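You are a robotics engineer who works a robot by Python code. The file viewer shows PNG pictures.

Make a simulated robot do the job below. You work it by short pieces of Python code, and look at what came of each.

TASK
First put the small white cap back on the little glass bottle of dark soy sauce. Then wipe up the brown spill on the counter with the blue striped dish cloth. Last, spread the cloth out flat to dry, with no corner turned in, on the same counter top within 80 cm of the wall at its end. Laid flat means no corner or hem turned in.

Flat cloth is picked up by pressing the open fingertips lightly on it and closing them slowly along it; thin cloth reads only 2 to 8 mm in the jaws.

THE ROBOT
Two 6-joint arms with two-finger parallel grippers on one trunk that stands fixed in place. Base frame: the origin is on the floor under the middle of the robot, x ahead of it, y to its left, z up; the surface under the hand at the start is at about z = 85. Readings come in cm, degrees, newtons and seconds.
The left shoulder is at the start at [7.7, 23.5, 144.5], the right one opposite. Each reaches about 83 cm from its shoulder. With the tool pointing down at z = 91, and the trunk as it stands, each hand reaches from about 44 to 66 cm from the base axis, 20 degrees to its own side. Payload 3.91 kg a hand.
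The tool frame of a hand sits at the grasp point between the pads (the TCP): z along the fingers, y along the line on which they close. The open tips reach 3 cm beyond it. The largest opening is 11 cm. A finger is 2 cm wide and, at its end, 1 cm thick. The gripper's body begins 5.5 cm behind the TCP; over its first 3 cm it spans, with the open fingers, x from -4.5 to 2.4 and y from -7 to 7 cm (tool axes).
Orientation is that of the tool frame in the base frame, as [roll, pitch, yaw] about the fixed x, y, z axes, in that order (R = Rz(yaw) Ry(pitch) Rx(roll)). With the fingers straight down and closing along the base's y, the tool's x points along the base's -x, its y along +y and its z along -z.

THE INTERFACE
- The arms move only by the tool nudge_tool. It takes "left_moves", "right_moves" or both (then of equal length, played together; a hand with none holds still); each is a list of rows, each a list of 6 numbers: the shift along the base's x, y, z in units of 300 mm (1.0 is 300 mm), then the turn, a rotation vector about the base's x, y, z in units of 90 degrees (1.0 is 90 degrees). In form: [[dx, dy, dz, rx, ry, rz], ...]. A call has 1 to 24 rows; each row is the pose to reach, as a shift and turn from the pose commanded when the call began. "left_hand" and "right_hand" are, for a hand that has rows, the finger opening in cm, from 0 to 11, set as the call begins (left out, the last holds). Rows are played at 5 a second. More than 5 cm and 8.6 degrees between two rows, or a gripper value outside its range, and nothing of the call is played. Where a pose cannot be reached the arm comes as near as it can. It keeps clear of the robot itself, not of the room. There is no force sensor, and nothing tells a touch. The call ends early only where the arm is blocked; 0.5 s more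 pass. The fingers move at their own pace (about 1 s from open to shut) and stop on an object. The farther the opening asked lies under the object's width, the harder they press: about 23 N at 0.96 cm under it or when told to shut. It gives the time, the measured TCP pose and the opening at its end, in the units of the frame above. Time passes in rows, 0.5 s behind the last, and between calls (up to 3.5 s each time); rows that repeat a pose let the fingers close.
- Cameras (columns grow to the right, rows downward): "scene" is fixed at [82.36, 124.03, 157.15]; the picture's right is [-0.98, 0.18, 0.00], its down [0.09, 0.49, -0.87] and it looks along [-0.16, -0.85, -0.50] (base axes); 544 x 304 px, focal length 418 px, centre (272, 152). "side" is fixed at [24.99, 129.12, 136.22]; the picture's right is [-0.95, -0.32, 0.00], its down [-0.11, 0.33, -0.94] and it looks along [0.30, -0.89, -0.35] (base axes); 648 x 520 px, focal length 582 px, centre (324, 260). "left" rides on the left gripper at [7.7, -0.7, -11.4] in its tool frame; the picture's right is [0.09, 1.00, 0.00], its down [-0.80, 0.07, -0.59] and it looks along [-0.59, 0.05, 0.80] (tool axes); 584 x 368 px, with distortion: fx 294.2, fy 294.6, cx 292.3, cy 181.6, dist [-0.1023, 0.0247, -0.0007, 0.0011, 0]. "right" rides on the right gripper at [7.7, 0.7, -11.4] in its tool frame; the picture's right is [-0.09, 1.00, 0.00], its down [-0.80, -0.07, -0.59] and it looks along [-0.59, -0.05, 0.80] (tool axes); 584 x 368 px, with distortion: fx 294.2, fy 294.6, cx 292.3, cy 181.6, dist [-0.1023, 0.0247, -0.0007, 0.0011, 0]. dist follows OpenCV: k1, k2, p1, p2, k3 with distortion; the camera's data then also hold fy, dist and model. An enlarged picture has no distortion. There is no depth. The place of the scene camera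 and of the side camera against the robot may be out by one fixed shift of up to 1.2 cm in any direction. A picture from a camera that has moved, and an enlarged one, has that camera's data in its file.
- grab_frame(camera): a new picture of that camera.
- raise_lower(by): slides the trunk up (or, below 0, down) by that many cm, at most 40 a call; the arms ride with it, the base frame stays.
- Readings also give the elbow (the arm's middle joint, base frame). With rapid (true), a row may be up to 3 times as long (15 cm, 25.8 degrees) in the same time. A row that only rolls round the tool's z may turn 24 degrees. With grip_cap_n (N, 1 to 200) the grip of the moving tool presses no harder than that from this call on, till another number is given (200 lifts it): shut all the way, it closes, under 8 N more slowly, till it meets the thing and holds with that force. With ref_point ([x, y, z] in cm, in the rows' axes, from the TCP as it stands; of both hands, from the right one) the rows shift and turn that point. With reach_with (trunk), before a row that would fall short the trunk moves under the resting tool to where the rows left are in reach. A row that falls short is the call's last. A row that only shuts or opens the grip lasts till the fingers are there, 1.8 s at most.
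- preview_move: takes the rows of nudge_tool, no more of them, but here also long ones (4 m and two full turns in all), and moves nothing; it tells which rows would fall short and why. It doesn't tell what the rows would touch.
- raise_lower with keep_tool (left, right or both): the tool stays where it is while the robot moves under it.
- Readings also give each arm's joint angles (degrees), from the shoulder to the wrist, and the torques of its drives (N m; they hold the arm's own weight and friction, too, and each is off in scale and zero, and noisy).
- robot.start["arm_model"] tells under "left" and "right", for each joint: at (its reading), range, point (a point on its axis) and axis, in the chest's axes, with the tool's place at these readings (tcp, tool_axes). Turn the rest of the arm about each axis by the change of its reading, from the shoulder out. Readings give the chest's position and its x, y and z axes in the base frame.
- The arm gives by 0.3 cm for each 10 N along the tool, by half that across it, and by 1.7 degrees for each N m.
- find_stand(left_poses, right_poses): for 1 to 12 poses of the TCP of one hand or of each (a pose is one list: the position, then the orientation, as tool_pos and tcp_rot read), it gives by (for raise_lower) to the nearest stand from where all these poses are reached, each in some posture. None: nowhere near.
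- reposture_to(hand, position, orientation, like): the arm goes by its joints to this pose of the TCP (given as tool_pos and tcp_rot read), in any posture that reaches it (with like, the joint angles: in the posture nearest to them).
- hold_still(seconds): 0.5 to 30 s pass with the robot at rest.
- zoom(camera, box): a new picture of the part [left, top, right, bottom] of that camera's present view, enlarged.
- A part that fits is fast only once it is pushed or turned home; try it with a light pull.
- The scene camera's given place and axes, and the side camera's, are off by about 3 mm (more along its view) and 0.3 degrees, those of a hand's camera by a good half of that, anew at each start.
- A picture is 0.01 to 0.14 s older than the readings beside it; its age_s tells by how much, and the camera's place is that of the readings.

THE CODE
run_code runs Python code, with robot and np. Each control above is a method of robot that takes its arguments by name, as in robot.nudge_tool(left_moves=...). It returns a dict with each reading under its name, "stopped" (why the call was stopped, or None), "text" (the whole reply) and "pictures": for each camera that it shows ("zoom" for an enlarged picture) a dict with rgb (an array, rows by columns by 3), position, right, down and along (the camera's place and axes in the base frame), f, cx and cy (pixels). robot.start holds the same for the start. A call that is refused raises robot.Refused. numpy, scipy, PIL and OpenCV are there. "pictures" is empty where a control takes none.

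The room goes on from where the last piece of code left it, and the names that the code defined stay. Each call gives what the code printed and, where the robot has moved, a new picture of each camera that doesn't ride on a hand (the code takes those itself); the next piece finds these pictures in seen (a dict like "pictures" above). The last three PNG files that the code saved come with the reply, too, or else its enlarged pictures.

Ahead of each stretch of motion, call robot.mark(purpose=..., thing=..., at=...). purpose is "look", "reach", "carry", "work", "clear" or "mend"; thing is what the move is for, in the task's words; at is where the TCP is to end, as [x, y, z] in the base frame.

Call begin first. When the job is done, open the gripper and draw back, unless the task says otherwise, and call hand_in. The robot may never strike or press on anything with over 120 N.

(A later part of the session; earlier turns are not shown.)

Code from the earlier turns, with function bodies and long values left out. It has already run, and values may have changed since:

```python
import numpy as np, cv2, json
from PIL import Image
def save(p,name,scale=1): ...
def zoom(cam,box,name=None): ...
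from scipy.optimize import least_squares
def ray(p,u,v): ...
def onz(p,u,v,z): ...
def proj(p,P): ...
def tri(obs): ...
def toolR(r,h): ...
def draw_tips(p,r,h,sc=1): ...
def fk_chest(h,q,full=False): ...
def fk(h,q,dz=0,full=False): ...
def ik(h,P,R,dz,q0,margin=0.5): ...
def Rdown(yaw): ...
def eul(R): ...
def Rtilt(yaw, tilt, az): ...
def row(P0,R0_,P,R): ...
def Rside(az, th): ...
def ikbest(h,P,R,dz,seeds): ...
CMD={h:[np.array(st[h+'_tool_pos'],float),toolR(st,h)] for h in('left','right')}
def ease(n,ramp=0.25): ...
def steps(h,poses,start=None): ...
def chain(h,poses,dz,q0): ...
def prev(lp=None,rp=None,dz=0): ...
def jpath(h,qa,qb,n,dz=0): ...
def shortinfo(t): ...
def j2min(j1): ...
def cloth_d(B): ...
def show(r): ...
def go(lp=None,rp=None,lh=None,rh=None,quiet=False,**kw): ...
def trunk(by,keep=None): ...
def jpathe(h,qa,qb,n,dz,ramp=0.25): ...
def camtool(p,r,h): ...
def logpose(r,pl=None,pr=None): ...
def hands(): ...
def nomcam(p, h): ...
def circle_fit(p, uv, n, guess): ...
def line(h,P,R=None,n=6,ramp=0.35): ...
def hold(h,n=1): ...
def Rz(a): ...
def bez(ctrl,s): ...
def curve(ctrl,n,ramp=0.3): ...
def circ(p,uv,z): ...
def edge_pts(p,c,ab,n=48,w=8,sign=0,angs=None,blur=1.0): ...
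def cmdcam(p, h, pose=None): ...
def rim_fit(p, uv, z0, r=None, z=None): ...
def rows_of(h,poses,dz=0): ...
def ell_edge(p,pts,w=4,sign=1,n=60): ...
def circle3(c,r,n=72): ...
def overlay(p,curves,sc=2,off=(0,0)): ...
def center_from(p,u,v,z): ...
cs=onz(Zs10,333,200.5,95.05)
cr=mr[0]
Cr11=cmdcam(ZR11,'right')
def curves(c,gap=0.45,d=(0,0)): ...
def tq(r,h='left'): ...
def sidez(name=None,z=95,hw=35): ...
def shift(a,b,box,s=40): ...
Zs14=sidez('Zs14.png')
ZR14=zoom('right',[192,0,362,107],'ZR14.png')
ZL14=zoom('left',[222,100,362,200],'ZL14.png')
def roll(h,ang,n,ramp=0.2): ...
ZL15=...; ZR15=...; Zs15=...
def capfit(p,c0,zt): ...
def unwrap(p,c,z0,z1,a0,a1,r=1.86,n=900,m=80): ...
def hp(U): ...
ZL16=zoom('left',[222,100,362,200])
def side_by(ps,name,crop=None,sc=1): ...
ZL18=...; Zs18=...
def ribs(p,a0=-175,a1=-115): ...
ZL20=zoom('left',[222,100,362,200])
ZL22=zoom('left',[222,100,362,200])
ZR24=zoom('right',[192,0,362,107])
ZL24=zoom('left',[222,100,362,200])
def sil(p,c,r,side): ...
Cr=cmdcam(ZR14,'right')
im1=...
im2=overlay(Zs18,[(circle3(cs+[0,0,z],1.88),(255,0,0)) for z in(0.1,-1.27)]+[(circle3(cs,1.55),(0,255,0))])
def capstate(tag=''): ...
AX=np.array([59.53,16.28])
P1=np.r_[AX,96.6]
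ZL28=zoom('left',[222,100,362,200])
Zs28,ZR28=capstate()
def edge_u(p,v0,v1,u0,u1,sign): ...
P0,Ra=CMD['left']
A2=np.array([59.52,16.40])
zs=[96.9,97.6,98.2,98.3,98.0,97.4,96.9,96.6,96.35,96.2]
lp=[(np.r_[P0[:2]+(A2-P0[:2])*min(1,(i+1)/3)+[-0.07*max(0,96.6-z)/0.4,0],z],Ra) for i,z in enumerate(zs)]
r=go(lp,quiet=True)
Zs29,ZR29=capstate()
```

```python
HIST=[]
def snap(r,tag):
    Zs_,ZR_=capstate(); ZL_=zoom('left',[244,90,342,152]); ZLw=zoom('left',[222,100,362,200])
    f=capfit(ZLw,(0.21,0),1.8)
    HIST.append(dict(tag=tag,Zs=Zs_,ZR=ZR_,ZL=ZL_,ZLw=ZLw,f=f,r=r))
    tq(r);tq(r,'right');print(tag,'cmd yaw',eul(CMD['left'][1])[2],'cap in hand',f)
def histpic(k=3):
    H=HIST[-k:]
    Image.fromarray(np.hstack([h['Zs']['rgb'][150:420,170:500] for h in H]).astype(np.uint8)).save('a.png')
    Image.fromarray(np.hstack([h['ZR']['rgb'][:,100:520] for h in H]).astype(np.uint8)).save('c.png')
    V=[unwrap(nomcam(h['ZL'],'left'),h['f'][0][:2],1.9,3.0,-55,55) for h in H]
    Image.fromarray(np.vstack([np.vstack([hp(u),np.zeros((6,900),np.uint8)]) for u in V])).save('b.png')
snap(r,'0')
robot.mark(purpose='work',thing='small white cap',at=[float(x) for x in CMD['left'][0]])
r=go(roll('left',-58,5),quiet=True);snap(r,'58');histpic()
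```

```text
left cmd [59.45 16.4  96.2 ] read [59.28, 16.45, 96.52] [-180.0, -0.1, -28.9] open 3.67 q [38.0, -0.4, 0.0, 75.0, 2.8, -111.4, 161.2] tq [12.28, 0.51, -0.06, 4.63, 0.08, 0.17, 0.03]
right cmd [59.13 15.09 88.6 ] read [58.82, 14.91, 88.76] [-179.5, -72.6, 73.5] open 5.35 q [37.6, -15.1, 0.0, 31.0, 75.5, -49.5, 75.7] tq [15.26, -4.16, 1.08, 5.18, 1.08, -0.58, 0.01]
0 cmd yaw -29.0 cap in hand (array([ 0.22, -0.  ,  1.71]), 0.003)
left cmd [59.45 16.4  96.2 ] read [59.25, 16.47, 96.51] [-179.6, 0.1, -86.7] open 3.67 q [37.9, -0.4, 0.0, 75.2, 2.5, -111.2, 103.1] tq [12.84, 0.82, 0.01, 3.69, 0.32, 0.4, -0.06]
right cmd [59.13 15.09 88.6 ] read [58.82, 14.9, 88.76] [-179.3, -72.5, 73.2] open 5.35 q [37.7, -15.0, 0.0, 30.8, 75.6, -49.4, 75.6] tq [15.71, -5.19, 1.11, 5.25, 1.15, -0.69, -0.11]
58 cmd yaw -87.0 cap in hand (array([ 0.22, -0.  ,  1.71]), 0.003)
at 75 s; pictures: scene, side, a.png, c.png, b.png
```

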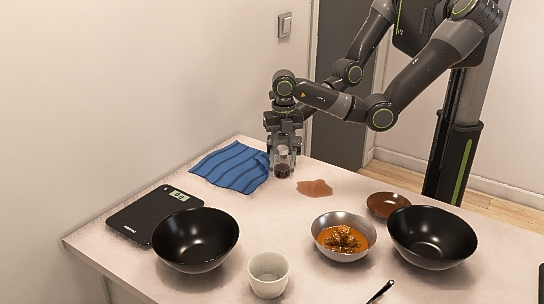

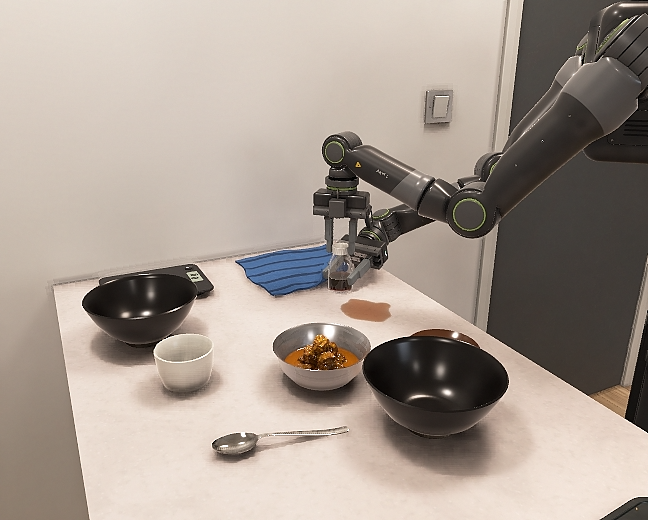

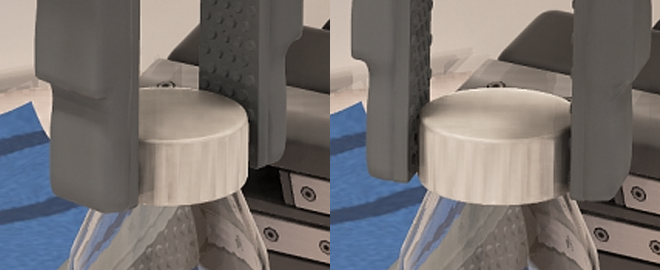

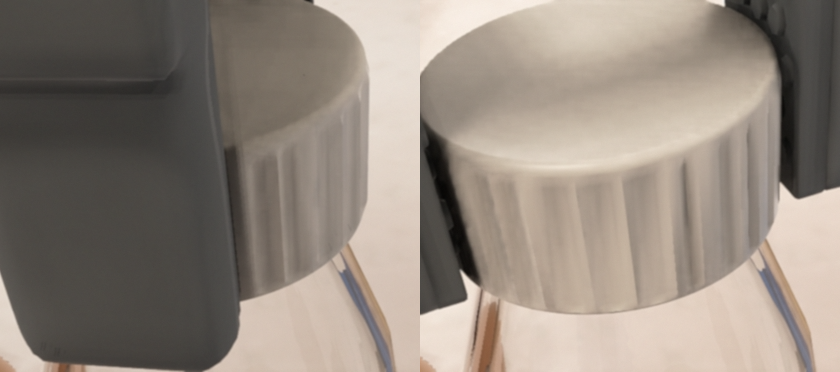

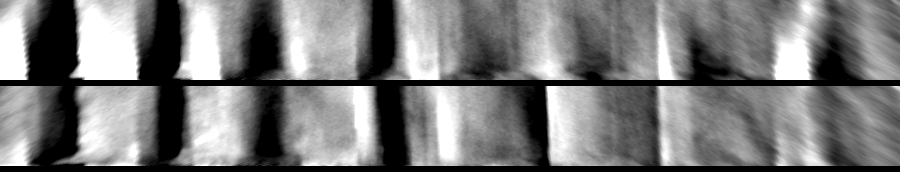

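```python
r=go(roll('left',-96.5,8),quiet=True);snap(r,'154');histpic()
```

```text
left cmd [59.45 16.4  96.2 ] read [59.3, 16.4, 96.52] [-179.8, 0.4, 176.4] open 3.67 q [37.9, -0.3, 0.0, 75.2, 2.9, -111.1, 6.4] tq [12.73, 1.32, -0.28, 4.14, -0.01, -0.3, -0.01]
right cmd [59.13 15.09 88.6 ] read [58.86, 14.97, 88.73] [-179.6, -72.6, 73.6] open 5.35 q [37.6, -15.1, 0.0, 31.0, 75.4, -49.5, 75.6] tq [16.42, -3.86, 1.18, 5.8, 1.13, 0.02, -0.02]
154 cmd yaw 176.5 cap in hand (array([ 0.22, -0.  ,  1.71]), 0.003)
at 77 s; pictures: scene, side, a.png, c.png, b.png
```

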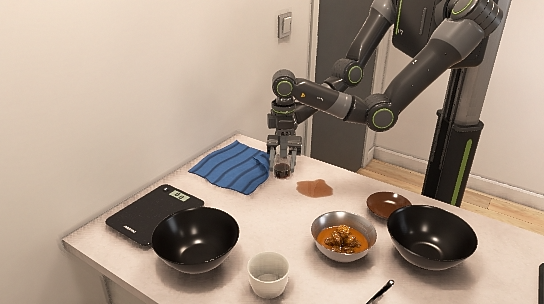

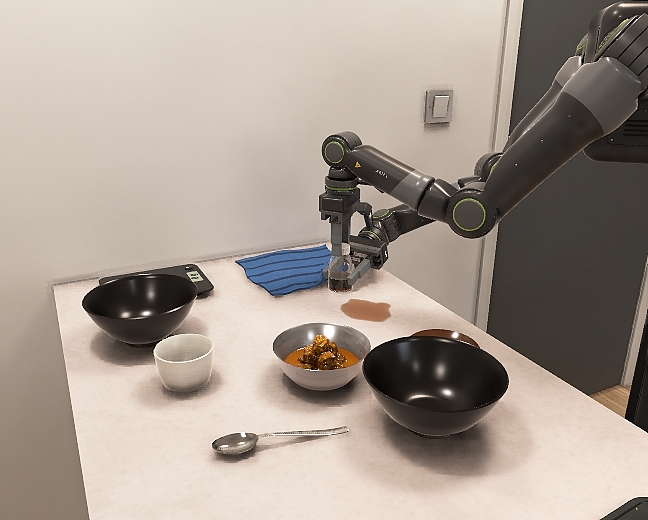

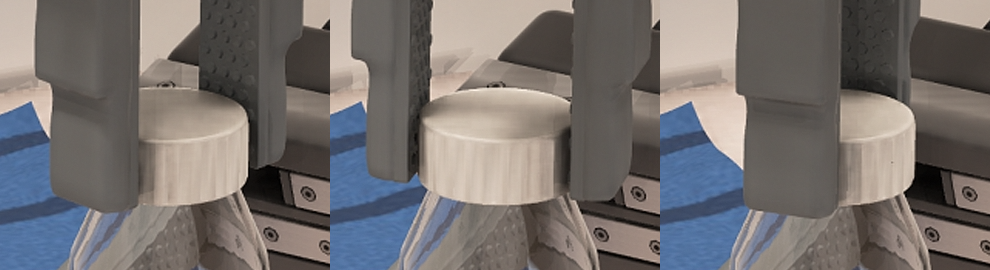

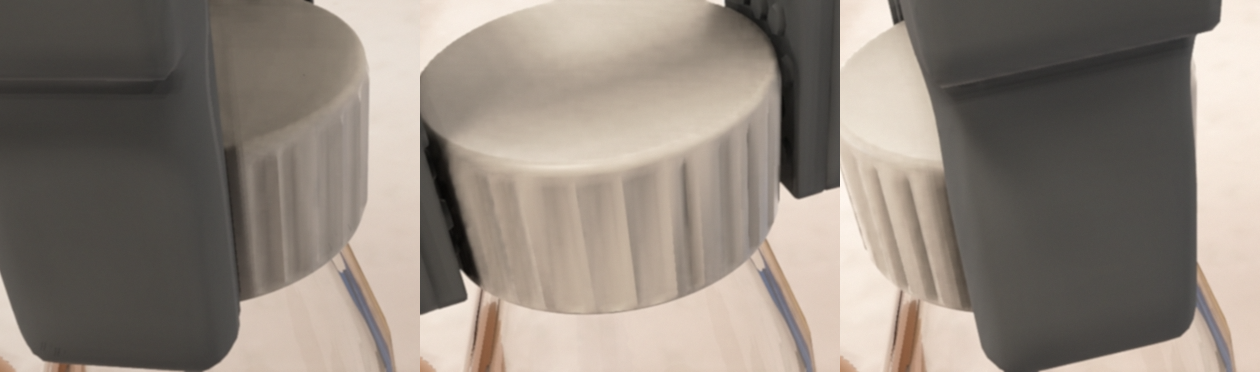

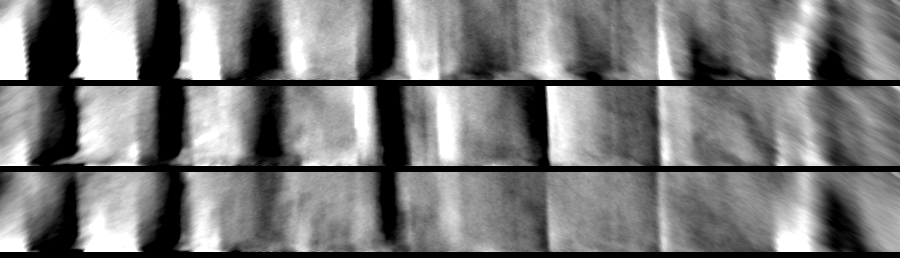

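```python
r=go(roll('left',-83.5,7),quiet=True);snap(r,'238')
if abs(r['left_joint torques'][6])<0.15 and abs(HIST[-1]['f'][0][0]-0.22)<0.03:
    r=go(roll('left',-83.5,7),quiet=True);snap(r,'321')
histpic()
```

```text
left cmd [59.45 16.4  96.2 ] read [59.3, 16.35, 96.55] [179.6, 0.4, 93.2] open 3.67 q [38.0, -0.3, 0.0, 75.0, 3.2, -111.1, -76.7] tq [12.49, 2.07, 0.19, 5.03, -0.49, 0.09, 0.0]
right cmd [59.13 15.09 88.6 ] read [58.9, 15.01, 88.74] [-179.7, -72.4, 73.7] open 5.35 q [38.0, -15.0, 0.0, 30.6, 75.4, -49.3, 75.6] tq [16.05, -3.66, 1.11, 6.39, 1.19, 0.12, 0.02]
238 cmd yaw 93.0 cap in hand (array([ 0.22, -0.  ,  1.71]), 0.003)
left cmd [59.45 16.4  96.2 ] read [59.29, 16.35, 96.57] [179.7, 0.1, 9.5] open 3.67 q [38.1, -0.3, 0.0, 74.7, 3.1, -111.4, -160.4] tq [11.94, 2.46, -0.02, 4.53, -0.24, 0.27, 0.01]
right cmd [59.13 15.09 88.6 ] read [58.9, 15.01, 88.74] [-179.6, -72.3, 73.5] open 5.35 q [38.0, -15.0, 0.0, 30.5, 75.5, -49.3, 75.7] tq [15.93, -3.72, 1.02, 5.86, 1.29, -0.25, -0.14]
321 cmd yaw 9.5 cap in hand (array([ 0.22, -0.  ,  1.71]), 0.003)
at 81 s; pictures: scene, side, a.png, c.png, b.png
```

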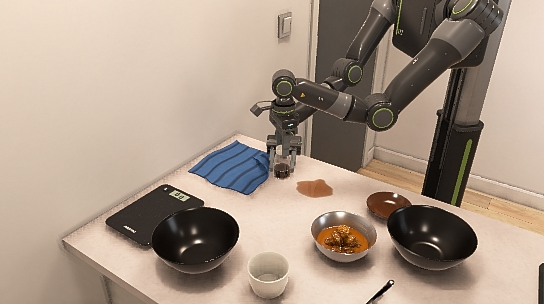

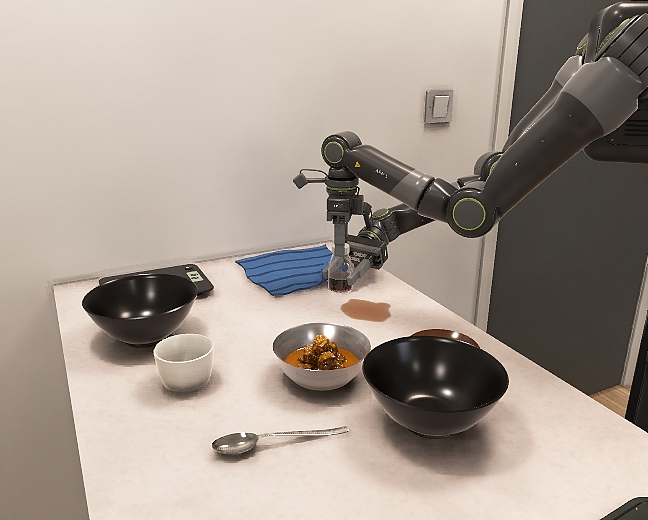

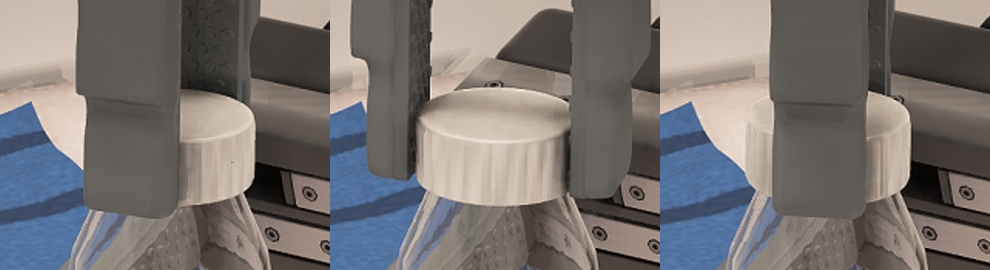

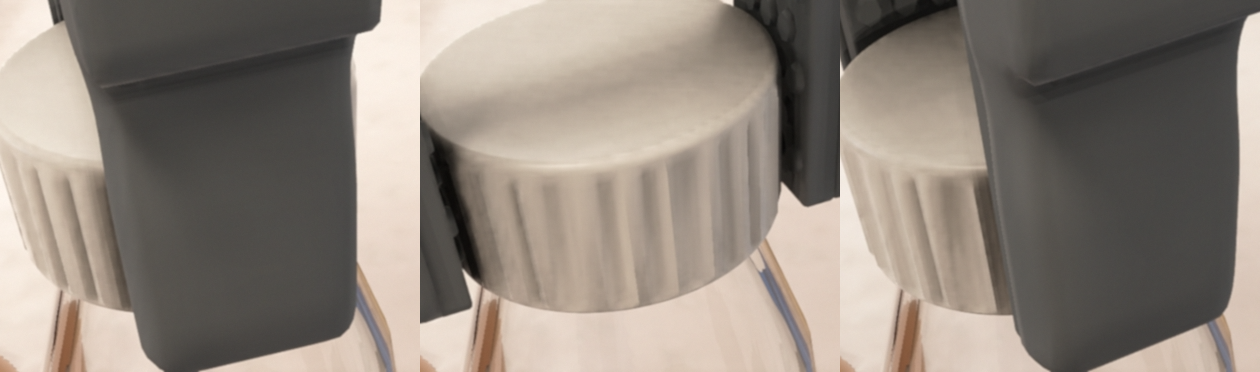

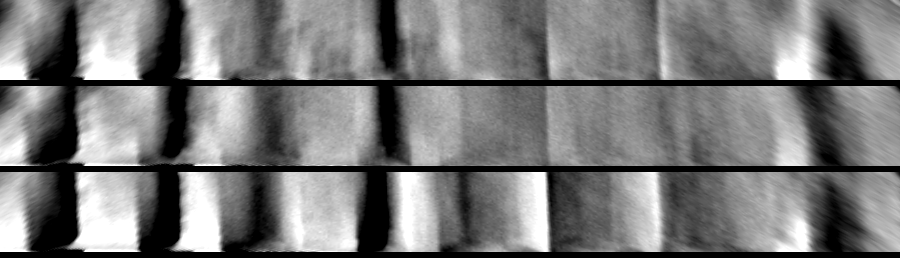

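```python
P0,Ra=CMD['left']
robot.mark(purpose='work',thing='small white cap (light pull to try it)',at=[59.52,16.4,96.9])
r=go(line('left',[59.52,16.40,96.9],None,3),quiet=True);snap(r,'pull');histpic(2)
a,b=HIST[-2]['Zs'],HIST[-1]['Zs']
print('cap',shift(a,b,(372,245,422,345),30),'hand',shift(a,b,(260,20,390,90),30),'bottle',shift(a,b,(400,370,450,480),30),'right hand',shift(a,b,(480,310,600,420),30))
```

```text
left cmd [59.52 16.4  96.9 ] read [59.44, 16.41, 96.89] [179.7, 0.2, 9.5] open 3.67 q [38.3, -0.2, 0.0, 75.3, 3.2, -112.1, -160.3] tq [16.47, 0.91, -0.02, 6.56, -0.13, -0.02, 0.07]
right cmd [59.13 15.09 88.6 ] read [59.05, 14.86, 88.69] [-179.6, -72.5, 73.5] open 5.35 q [37.8, -15.0, 0.0, 30.9, 75.5, -49.3, 75.7] tq [14.38, -4.34, 1.18, 5.34, 0.83, -0.26, -0.01]
pull cmd yaw 9.5 cap in hand (array([ 0.22, -0.  ,  1.71]), 0.003)
cap (-4.5, -12.7, 0.94) hand (-6.2, -13.4, 0.98) bottle (-4.0, 0.1, 0.89) right hand (-4.2, 0.3, 0.99)
at 82 s; pictures: scene, side, a.png, c.png, b.png
```

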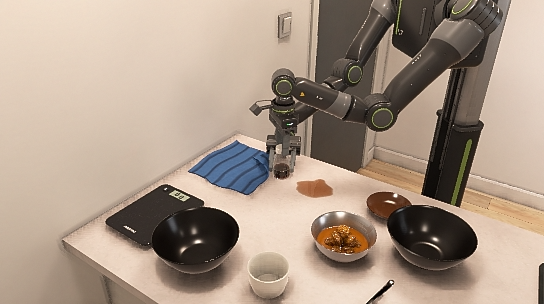

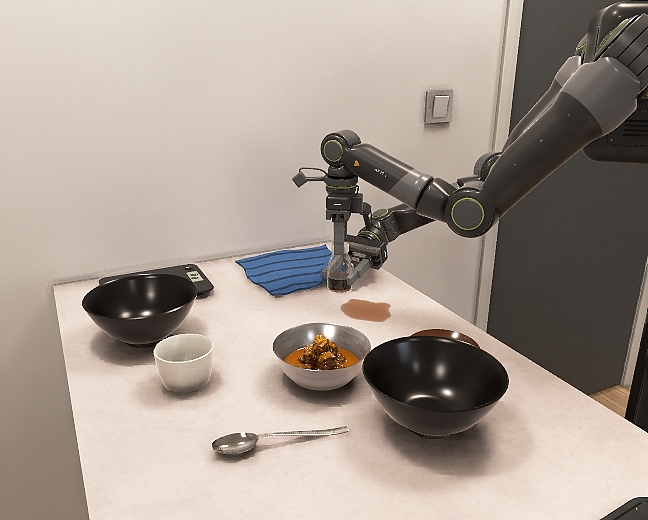

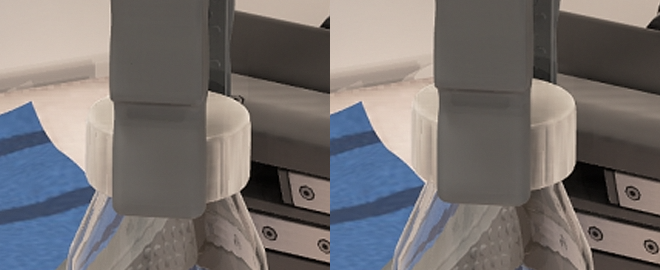

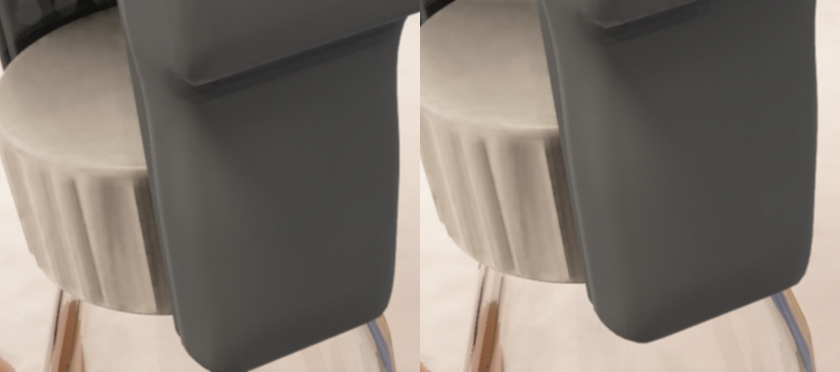

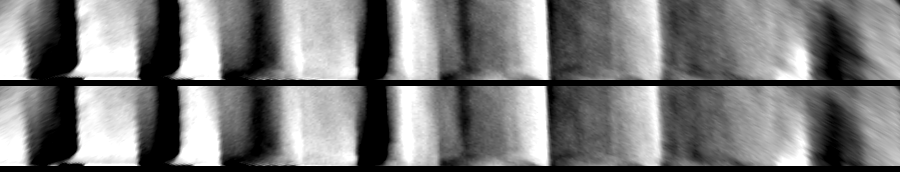

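```python
P0,Ra=CMD['left']
robot.mark(purpose='work',thing='small white cap (press it home)',at=[59.5,16.35,97.7])
r=go(line('left',[59.52,16.38,96.55],None,2),quiet=True)
r=go(hold('left'),lh=5.0,quiet=True)
P0,Ra=CMD['left'];P1=np.array([59.55,16.33,98.2])
lp=[(P0+(P1-P0)*s,Rz(a)@Ra) for s,a in((0.3,3),(0.75,9),(1,17))]
r=go(lp,quiet=True);tq(r)
Zs30,ZR30=capstate()
lp=roll('left',153.5,9,0.2);print(steps('left',lp))
r=go(lp,lh=0.0,quiet=True);tq(r)
Zs31,ZR31=capstate();side_by([Zs30,Zs31],'b.png');side_by([ZR30,ZR31],'a.png')
print(edge_u(ZR31,170,200,440,500,1),edge_u(Zs31,280,300,410,432,-1))
```

```text
left cmd [59.55 16.33 98.2 ] read [59.29, 16.41, 98.25] [180.0, 0.0, 26.6] open 5.09 q [39.0, -0.1, 0.0, 76.9, 3.3, -114.1, -143.1] tq [16.58, 2.0, -0.11, 5.87, 0.01, 0.01, 0.05]
(0, np.float64(21.25))
left cmd [59.55 16.33 98.2 ] read [59.24, 16.41, 98.25] [180.0, 0.0, 180.0] open 0.0 q [38.8, -0.2, 0.0, 77.1, 3.1, -114.2, 10.4] tq [16.13, 1.86, -0.05, 6.22, 0.1, -0.03, 0.09]
456.2 418.7
at 86 s; pictures: scene, side, b.png, a.png
```

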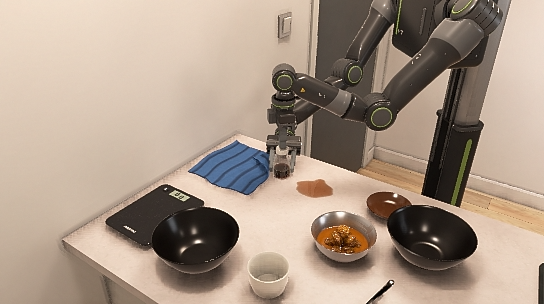

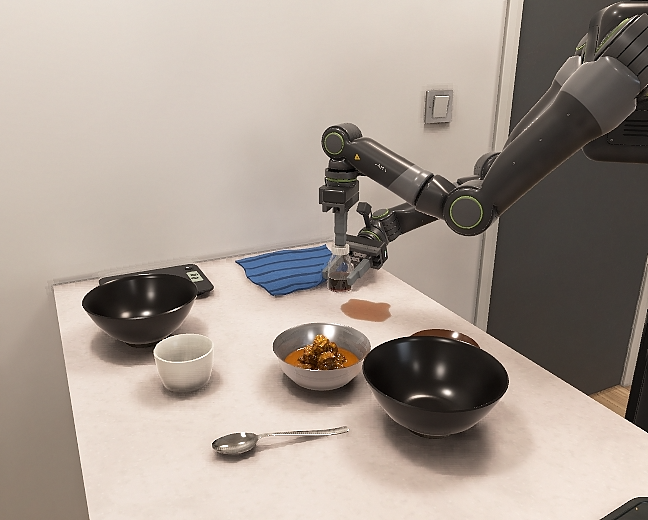

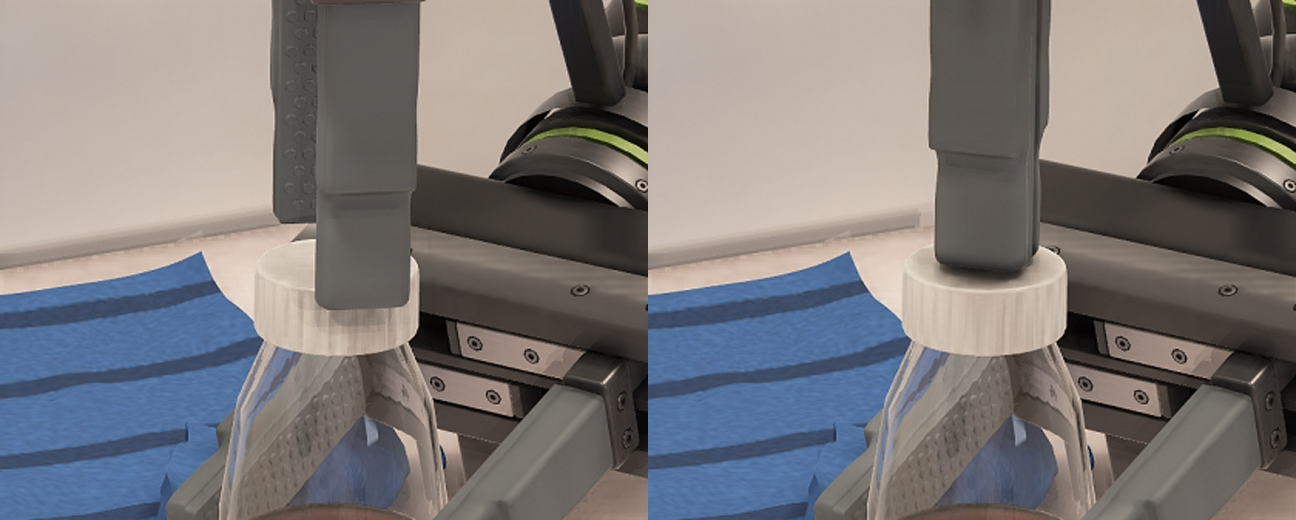

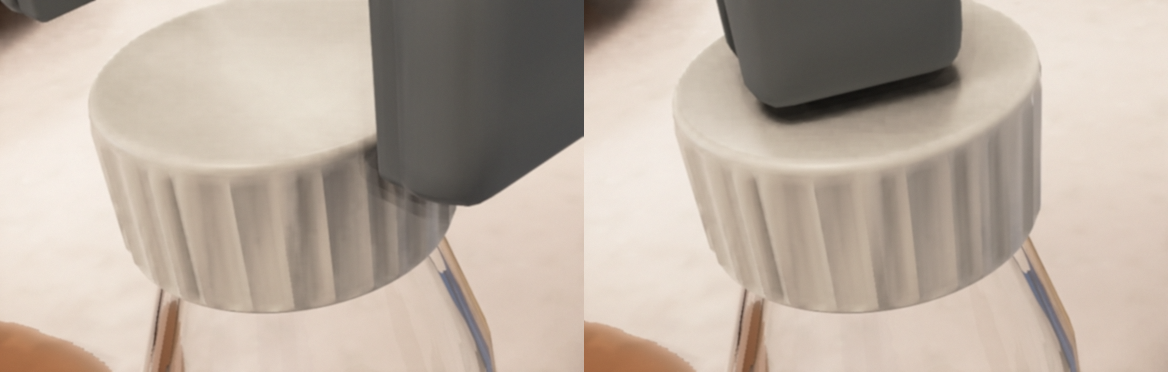

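```python
P0,Ra=CMD['left'];Pa=np.array([59.58,16.33,98.0]);Pp=np.array([59.16,16.31,95.8])
r=go([(Pa,Ra)]+[(Pa+(Pp-Pa)*s,Ra) for s in(0.2,0.45,0.7,0.9,1,1)],quiet=True);tq(r);tq(r,'right')
Zs32,ZR32=capstate();side_by([Zs31,Zs32],'b.png');side_by([ZR31,ZR32],'a.png')
print('cap',shift(Zs31,Zs32,(250,285,425,365),30),'bottle',shift(Zs31,Zs32,(400,370,450,480),30),'right cam cap',shift(ZR31,ZR32,(100,170,460,325),40))
```

```text
left cmd [59.16 16.31 95.8 ] read [59.18, 16.32, 98.02] [179.9, 1.0, 179.7] open 0.0 q [38.7, -0.3, 0.0, 76.5, 2.6, -112.8, 9.9] tq [-5.35, -0.8, -0.07, -5.9, 0.4, 0.62, 0.07]
right cmd [59.13 15.09 88.6 ] read [58.93, 14.81, 88.63] [-179.8, -72.4, 73.5] open 5.35 q [38.8, -14.9, 0.0, 28.8, 76.9, -48.7, 74.3] tq [15.04, -5.61, 1.08, 5.21, 1.17, -2.28, -0.03]
cap (2.1, 0.2, 0.99) bottle (1.7, -0.0, 0.92) right cam cap (0.6, 2.0, 0.99)
at 88 s; pictures: scene, side, b.png, a.png
```

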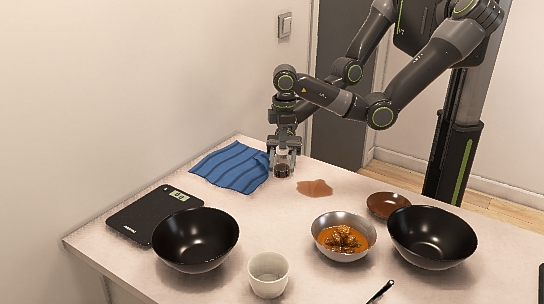

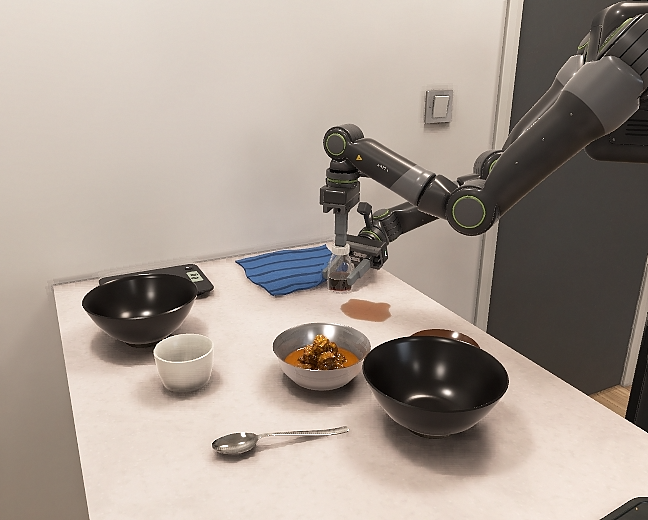

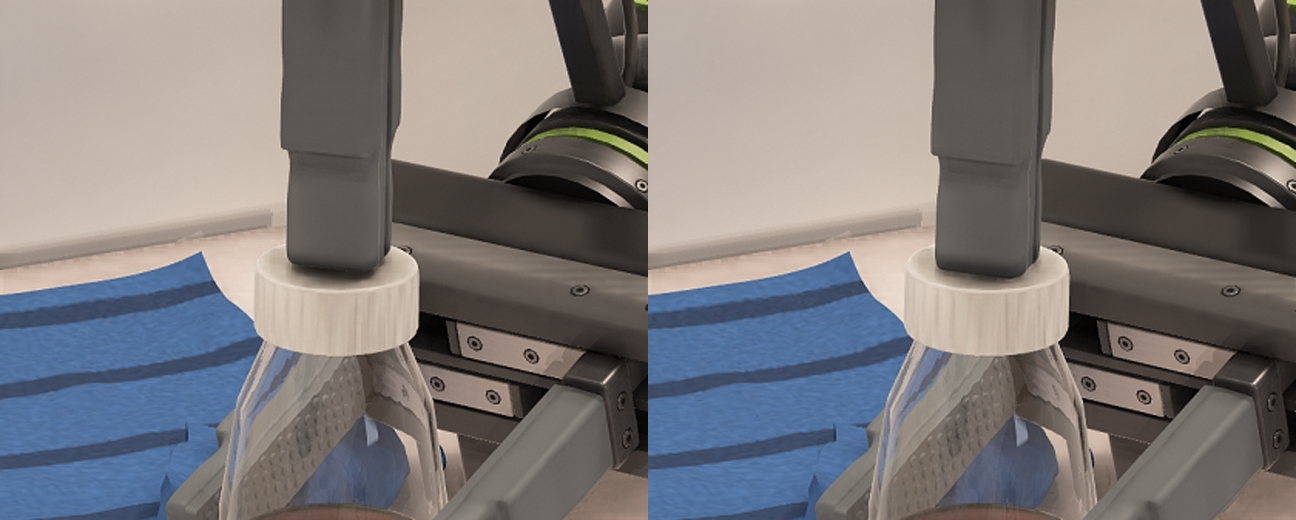

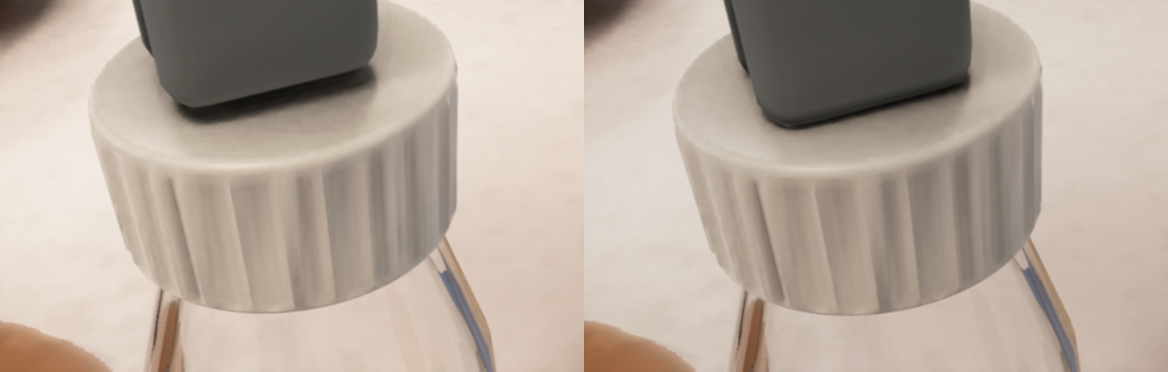

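```python
P0,Ra=CMD['left']
robot.mark(purpose='work',thing='small white cap (light pull to try it)',at=[59.52,16.36,96.95])
r=go(line('left',[59.55,16.36,98.25],None,5),quiet=True)
r=go(hold('left'),lh=5.2,quiet=True)
r=go(line('left',[59.55,16.36,96.65],None,3),quiet=True)
r=go(hold('left'),lh=0.0,quiet=True);snap(r,'grip')
r=go(line('left',[59.55,16.36,97.0],None,2),quiet=True);snap(r,'pull');histpic(2)
a,b=HIST[-2]['Zs'],HIST[-1]['Zs']
print('cap',shift(a,b,(372,245,422,345),30),'hand',shift(a,b,(260,20,390,90),30),'bottle',shift(a,b,(400,370,450,480),30),'right hand',shift(a,b,(480,310,600,420),30))
```

```text
left cmd [59.55 16.36 96.65] read [59.34, 16.41, 96.71] [179.8, -0.1, 180.0] open 3.65 q [38.3, -0.5, 0.0, 74.8, 2.5, -111.7, 10.0] tq [16.33, 0.5, 0.12, 6.13, 0.09, 0.1, 0.06]
right cmd [59.13 15.09 88.6 ] read [58.98, 14.82, 88.64] [-179.6, -72.5, 73.5] open 5.35 q [37.8, -15.0, 0.0, 31.0, 75.3, -49.4, 75.9] tq [14.5, -4.2, 1.1, 4.93, 0.81, -0.32, -0.02]
grip cmd yaw -180.0 cap in hand (array([ 0.22, -0.  ,  1.71]), 0.003)
left cmd [59.55 16.36 97.  ] read [59.21, 16.33, 96.89] [179.9, -0.1, 179.9] open 3.65 q [38.3, -0.4, 0.0, 75.5, 2.7, -112.2, 10.1] tq [16.4, 1.98, -0.01, 5.83, 0.04, -0.11, 0.09]
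right cmd [59.13 15.09 88.6 ] read [58.98, 14.82, 88.64] [-179.7, -72.4, 73.7] open 5.35 q [37.8, -15.0, 0.0, 31.0, 75.3, -49.4, 75.8] tq [14.78, -4.38, 1.2, 4.79, 0.69, -0.33, 0.03]
pull cmd yaw -180.0 cap in hand (array([ 0.22, -0.  ,  1.71]), 0.003)
cap (4.4, -12.3, 0.96) hand (4.5, -12.3, 0.95) bottle (0.1, -0.1, 0.99) right hand (0.1, 0.1, 1.0)
at 93 s; pictures: scene, side, a.png, c.png, b.png
```

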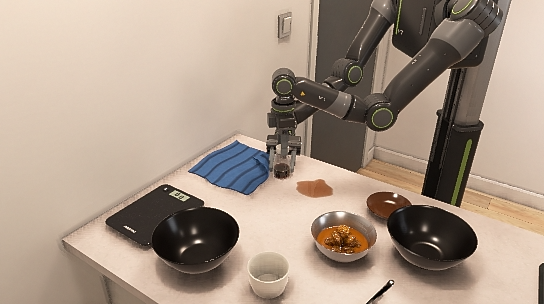

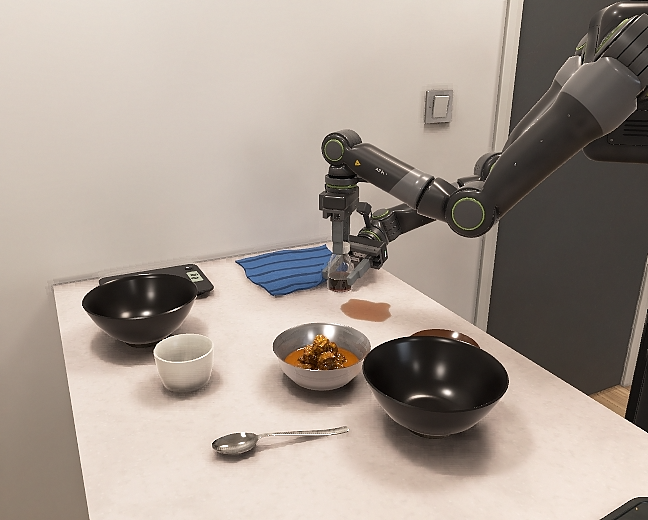

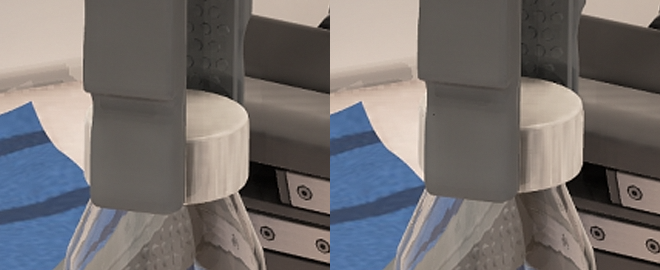

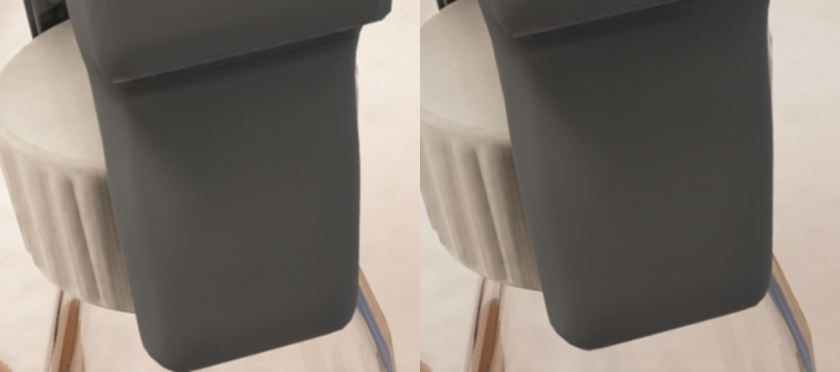

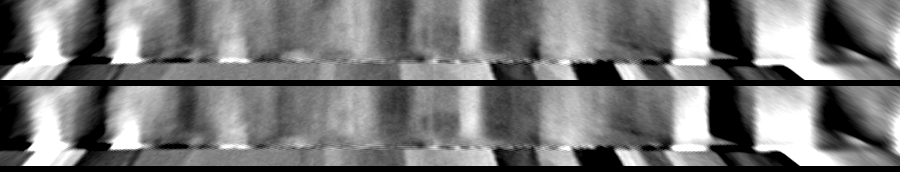

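```python
P0,Ra=CMD['left'];A2=np.array([59.52,16.38])
robot.mark(purpose='mend',thing='small white cap',at=[59.45,16.38,96.25])
pp=[[59.55,16.36,97.6],[59.55,16.36,98.3],[59.8,16.5,98.5],[60.8,17.0,99.1],[62.2,17.7,99.9],[63.5,18.4,100.6],[64.2,18.8,101.0],[64.3,18.8,101.0],[63.8,18.5,100.7],[62.8,18.0,100.2],[61.6,17.4,99.5],[60.6,16.9,98.9],[59.9,16.55,98.6],[59.6,16.42,98.45],[59.52,16.38,98.4],[59.52,16.38,98.35],[59.52,16.38,98.0],[59.52,16.38,97.5],[59.52,16.38,97.0],[59.52,16.38,96.7]]
lp=[(np.array(p),Rz(154*s)@Ra) for p,s in zip(pp,ease(20,0.08))]
print(steps('left',lp));t=prev(lp);print(t)
if 'short' not in t:
    r=go(lp,quiet=True);snap(r,'reseat')
    print(edge_u(HIST[-1]['ZR'],170,200,440,500,1),edge_u(HIST[-1]['Zs'],280,300,410,432,-1));histpic(2)
```

```text
(np.float64(1.76), np.float64(8.32))
every row is in reach
left cmd [59.52 16.38 96.7 ] read [59.42, 16.29, 96.75] [179.8, 0.3, -25.9] open 3.65 q [38.2, -0.4, 0.0, 75.0, 3.0, -111.8, 164.2] tq [15.77, 2.46, 0.11, 5.58, -0.1, -0.21, 0.09]
right cmd [59.13 15.09 88.6 ] read [58.96, 14.84, 88.64] [-179.8, -72.4, 73.8] open 5.35 q [37.7, -15.1, 0.0, 31.0, 75.3, -49.4, 75.8] tq [14.64, -3.28, 1.11, 4.96, 0.65, -0.11, 0.08]
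reseat cmd yaw -26.0 cap in hand (array([ 0.22, -0.  ,  1.71]), 0.003)
451.1 424.6
at 97 s; pictures: scene, side, a.png, c.png, b.png
```

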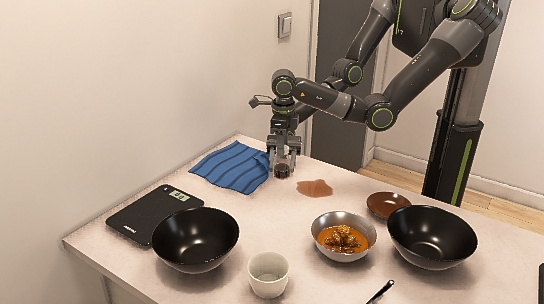

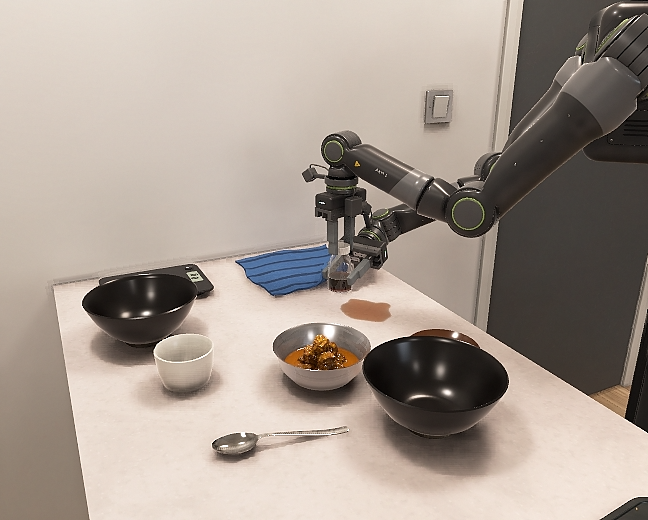

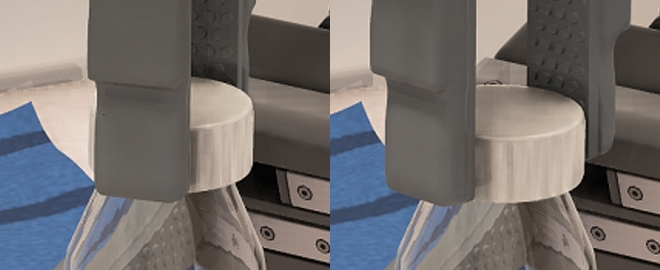

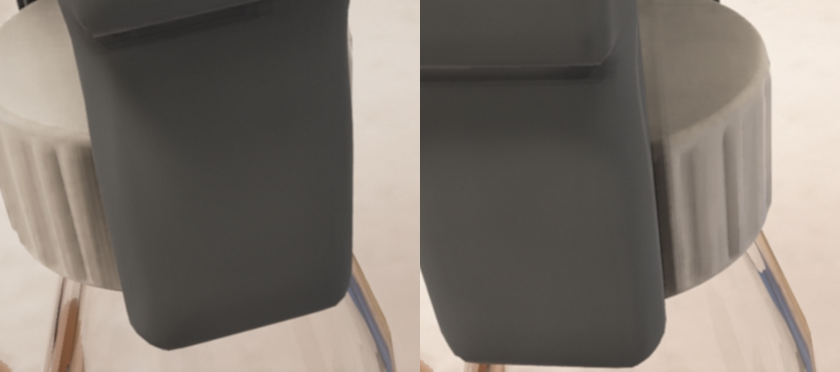

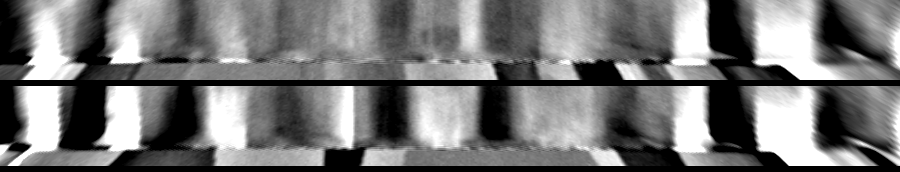

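```python
robot.mark(purpose='work',thing='small white cap',at=[59.6,16.38,96.25])
P0,Ra=CMD['left'];P1=np.array([59.60,16.38,96.25])
lp=[(np.array([59.65,16.38,96.62]),Ra),(P1,Ra)]+[(P1,Rz(-160.7*s)@Ra) for s in ease(12,0.15)]
r=go(lp,quiet=True);snap(r,'161')
def calm(r): return abs(r['left_joint torques'][6])<0.15 and abs(HIST[-1]['f'][0][0]-0.22)<0.03
if calm(r):
    r=go(roll('left',-170,12,0.15),quiet=True);snap(r,'331')
histpic()
```

```text
left cmd [59.6  16.38 96.25] read [59.44, 16.4, 96.66] [180.0, 0.3, 173.5] open 3.65 q [38.3, -0.3, 0.0, 74.5, 2.8, -111.0, 3.4] tq [11.81, 2.75, -0.22, 4.09, -0.2, 0.65, 0.01]
right cmd [59.13 15.09 88.6 ] read [58.96, 14.84, 88.64] [-179.3, -72.3, 73.2] open 5.35 q [38.0, -15.1, 0.0, 30.5, 75.5, -49.1, 75.8] tq [15.24, -4.06, 0.96, 5.22, 0.95, -0.7, -0.12]
161 cmd yaw 173.3 cap in hand (array([ 0.22, -0.  ,  1.71]), 0.003)
left cmd [59.6  16.38 96.25] read [59.51, 16.36, 96.31] [179.8, 0.1, 3.7] open 3.65 q [38.2, -0.3, 0.0, 74.3, 2.9, -110.8, -166.4] tq [14.32, 2.65, 0.12, 5.06, -0.57, -0.34, 0.01]
right cmd [59.13 15.09 88.6 ] read [59.05, 15.07, 88.65] [179.9, -72.5, 73.7] open 5.35 q [37.5, -15.2, 0.0, 31.2, 75.3, -48.9, 75.7] tq [15.1, -2.55, 1.06, 5.26, 0.89, -0.31, -0.01]
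331 cmd yaw 3.3 cap in hand (array([ 0.22, -0.  ,  1.71]), 0.003)
at 103 s; pictures: scene, side, a.png, c.png, b.png
```

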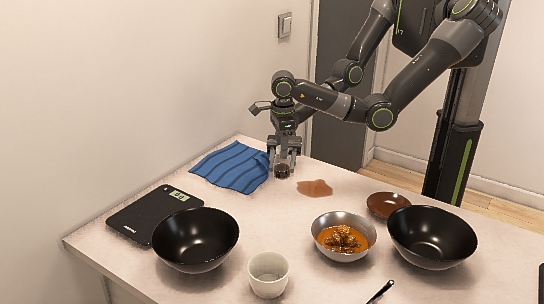

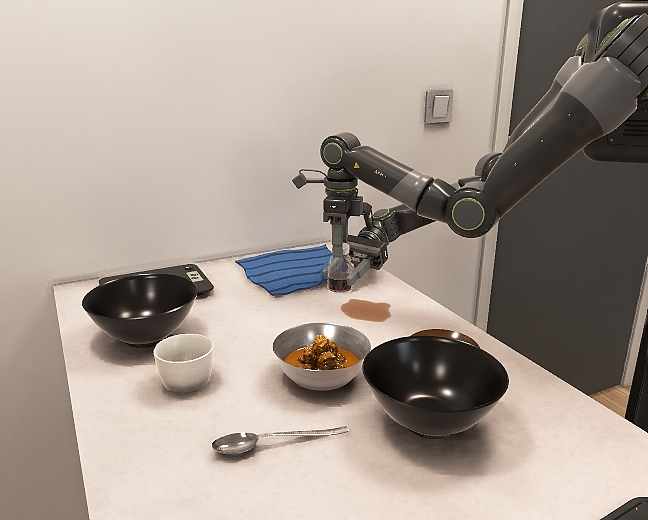

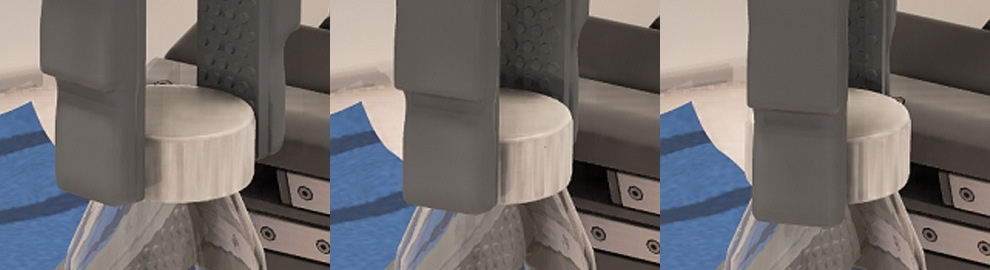

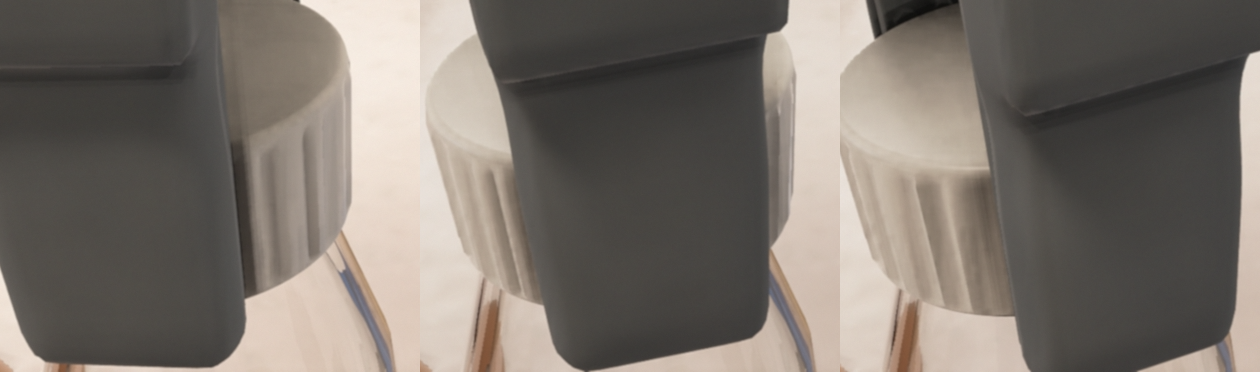

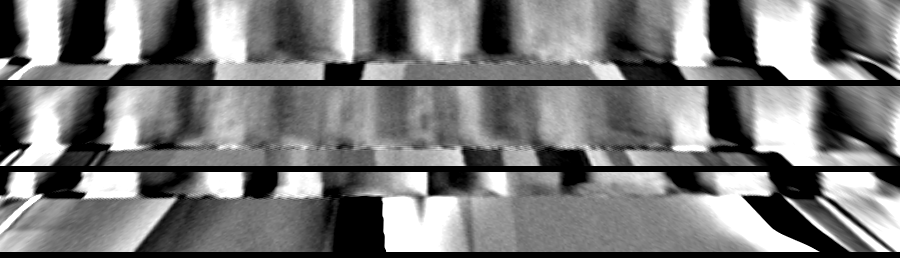

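```python
def cap_outline(p):
    # far edge of the cap's top and near edge of its bottom rim, along the picture's middle columns
    g=cv2.GaussianBlur(p['rgb'].astype(np.float32),(0,0),1.0)
    return g
ims=[('ZL14',ZL14),('ZL15',ZL15),('ZL16',ZL16),('ZL18',ZL18),('ZL20',ZL20),('ZL22',ZL22),('ZL24',ZL24),('ZL28',ZL28)]+[(h['tag'],h['ZLw']) for h in HIST]
tiles=[]
for nm,p in ims:
    t=p['rgb'][:,150:450].astype(np.uint8).copy()
    for v in range(0,372,20): cv2.line(t,(145,v),(155 if v%100 else 165,v),(255,0,0),1)
    cv2.putText(t,nm,(5,365),0,0.7,(0,255,0),2);tiles.append(t)
while len(tiles)%5: tiles.append(np.zeros_like(tiles[0]))
rowsI=[np.hstack(tiles[i:i+5]) for i in range(0,len(tiles),5)]
Image.fromarray(np.vstack(rowsI[:2])).save('a.png');Image.fromarray(np.vstack(rowsI[2:])).save('b.png')
for nm,p in ims:
    g=cv2.GaussianBlur(p['rgb'].astype(np.float32),(0,0),1.0)[:,285:310].mean(1);gr=np.linalg.norm(np.gradient(g,axis=0),axis=1)
    v1=5+np.argmax(gr[5:62]);v2=280+np.argmax(gr[280:365])
    T=nomcam(p,'left')
    def f(x):
        a=proj(T,circle3([x[0],0,x[1]+1.55],1.88,181))[:,1].min();b=proj(T,circle3([x[0],0,x[1]+0.1],1.84,181))[:,1].max();return [a-v1,b-v2]
    s=least_squares(f,[0.2,1.7]);print(nm,v1,v2,s.x.round(2))
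Zs33,ZR33=capstate();save(ZR33,'c.png')
```

```text
ZL14 27 308 [0.09 1.24]
ZL15 16 306 [0.39 0.89]
ZL16 19 308 [0.34 0.91]
ZL18 34 322 [0.18 0.79]
ZL20 29 311 [0.1  1.16]
ZL22 29 312 [0.12 1.1 ]
ZL24 29 312 [0.12 1.1 ]
ZL28 12 296 [0.3  1.25]
0 12 296 [0.3  1.25]
58 12 297 [0.32 1.2 ]
154 12 297 [0.32 1.2 ]
238 12 297 [0.32 1.2 ]
321 58 297 [-1.35  3.47]
pull 58 297 [-1.35  3.47]
grip 20 302 [0.18 1.26]
pull 20 302 [0.18 1.26]
reseat 20 301 [0.16 1.32]
161 20 302 [0.18 1.26]
331 7 319 [ 0.88 -0.06]
at 103 s; pictures: a.png, b.png, c.png
```

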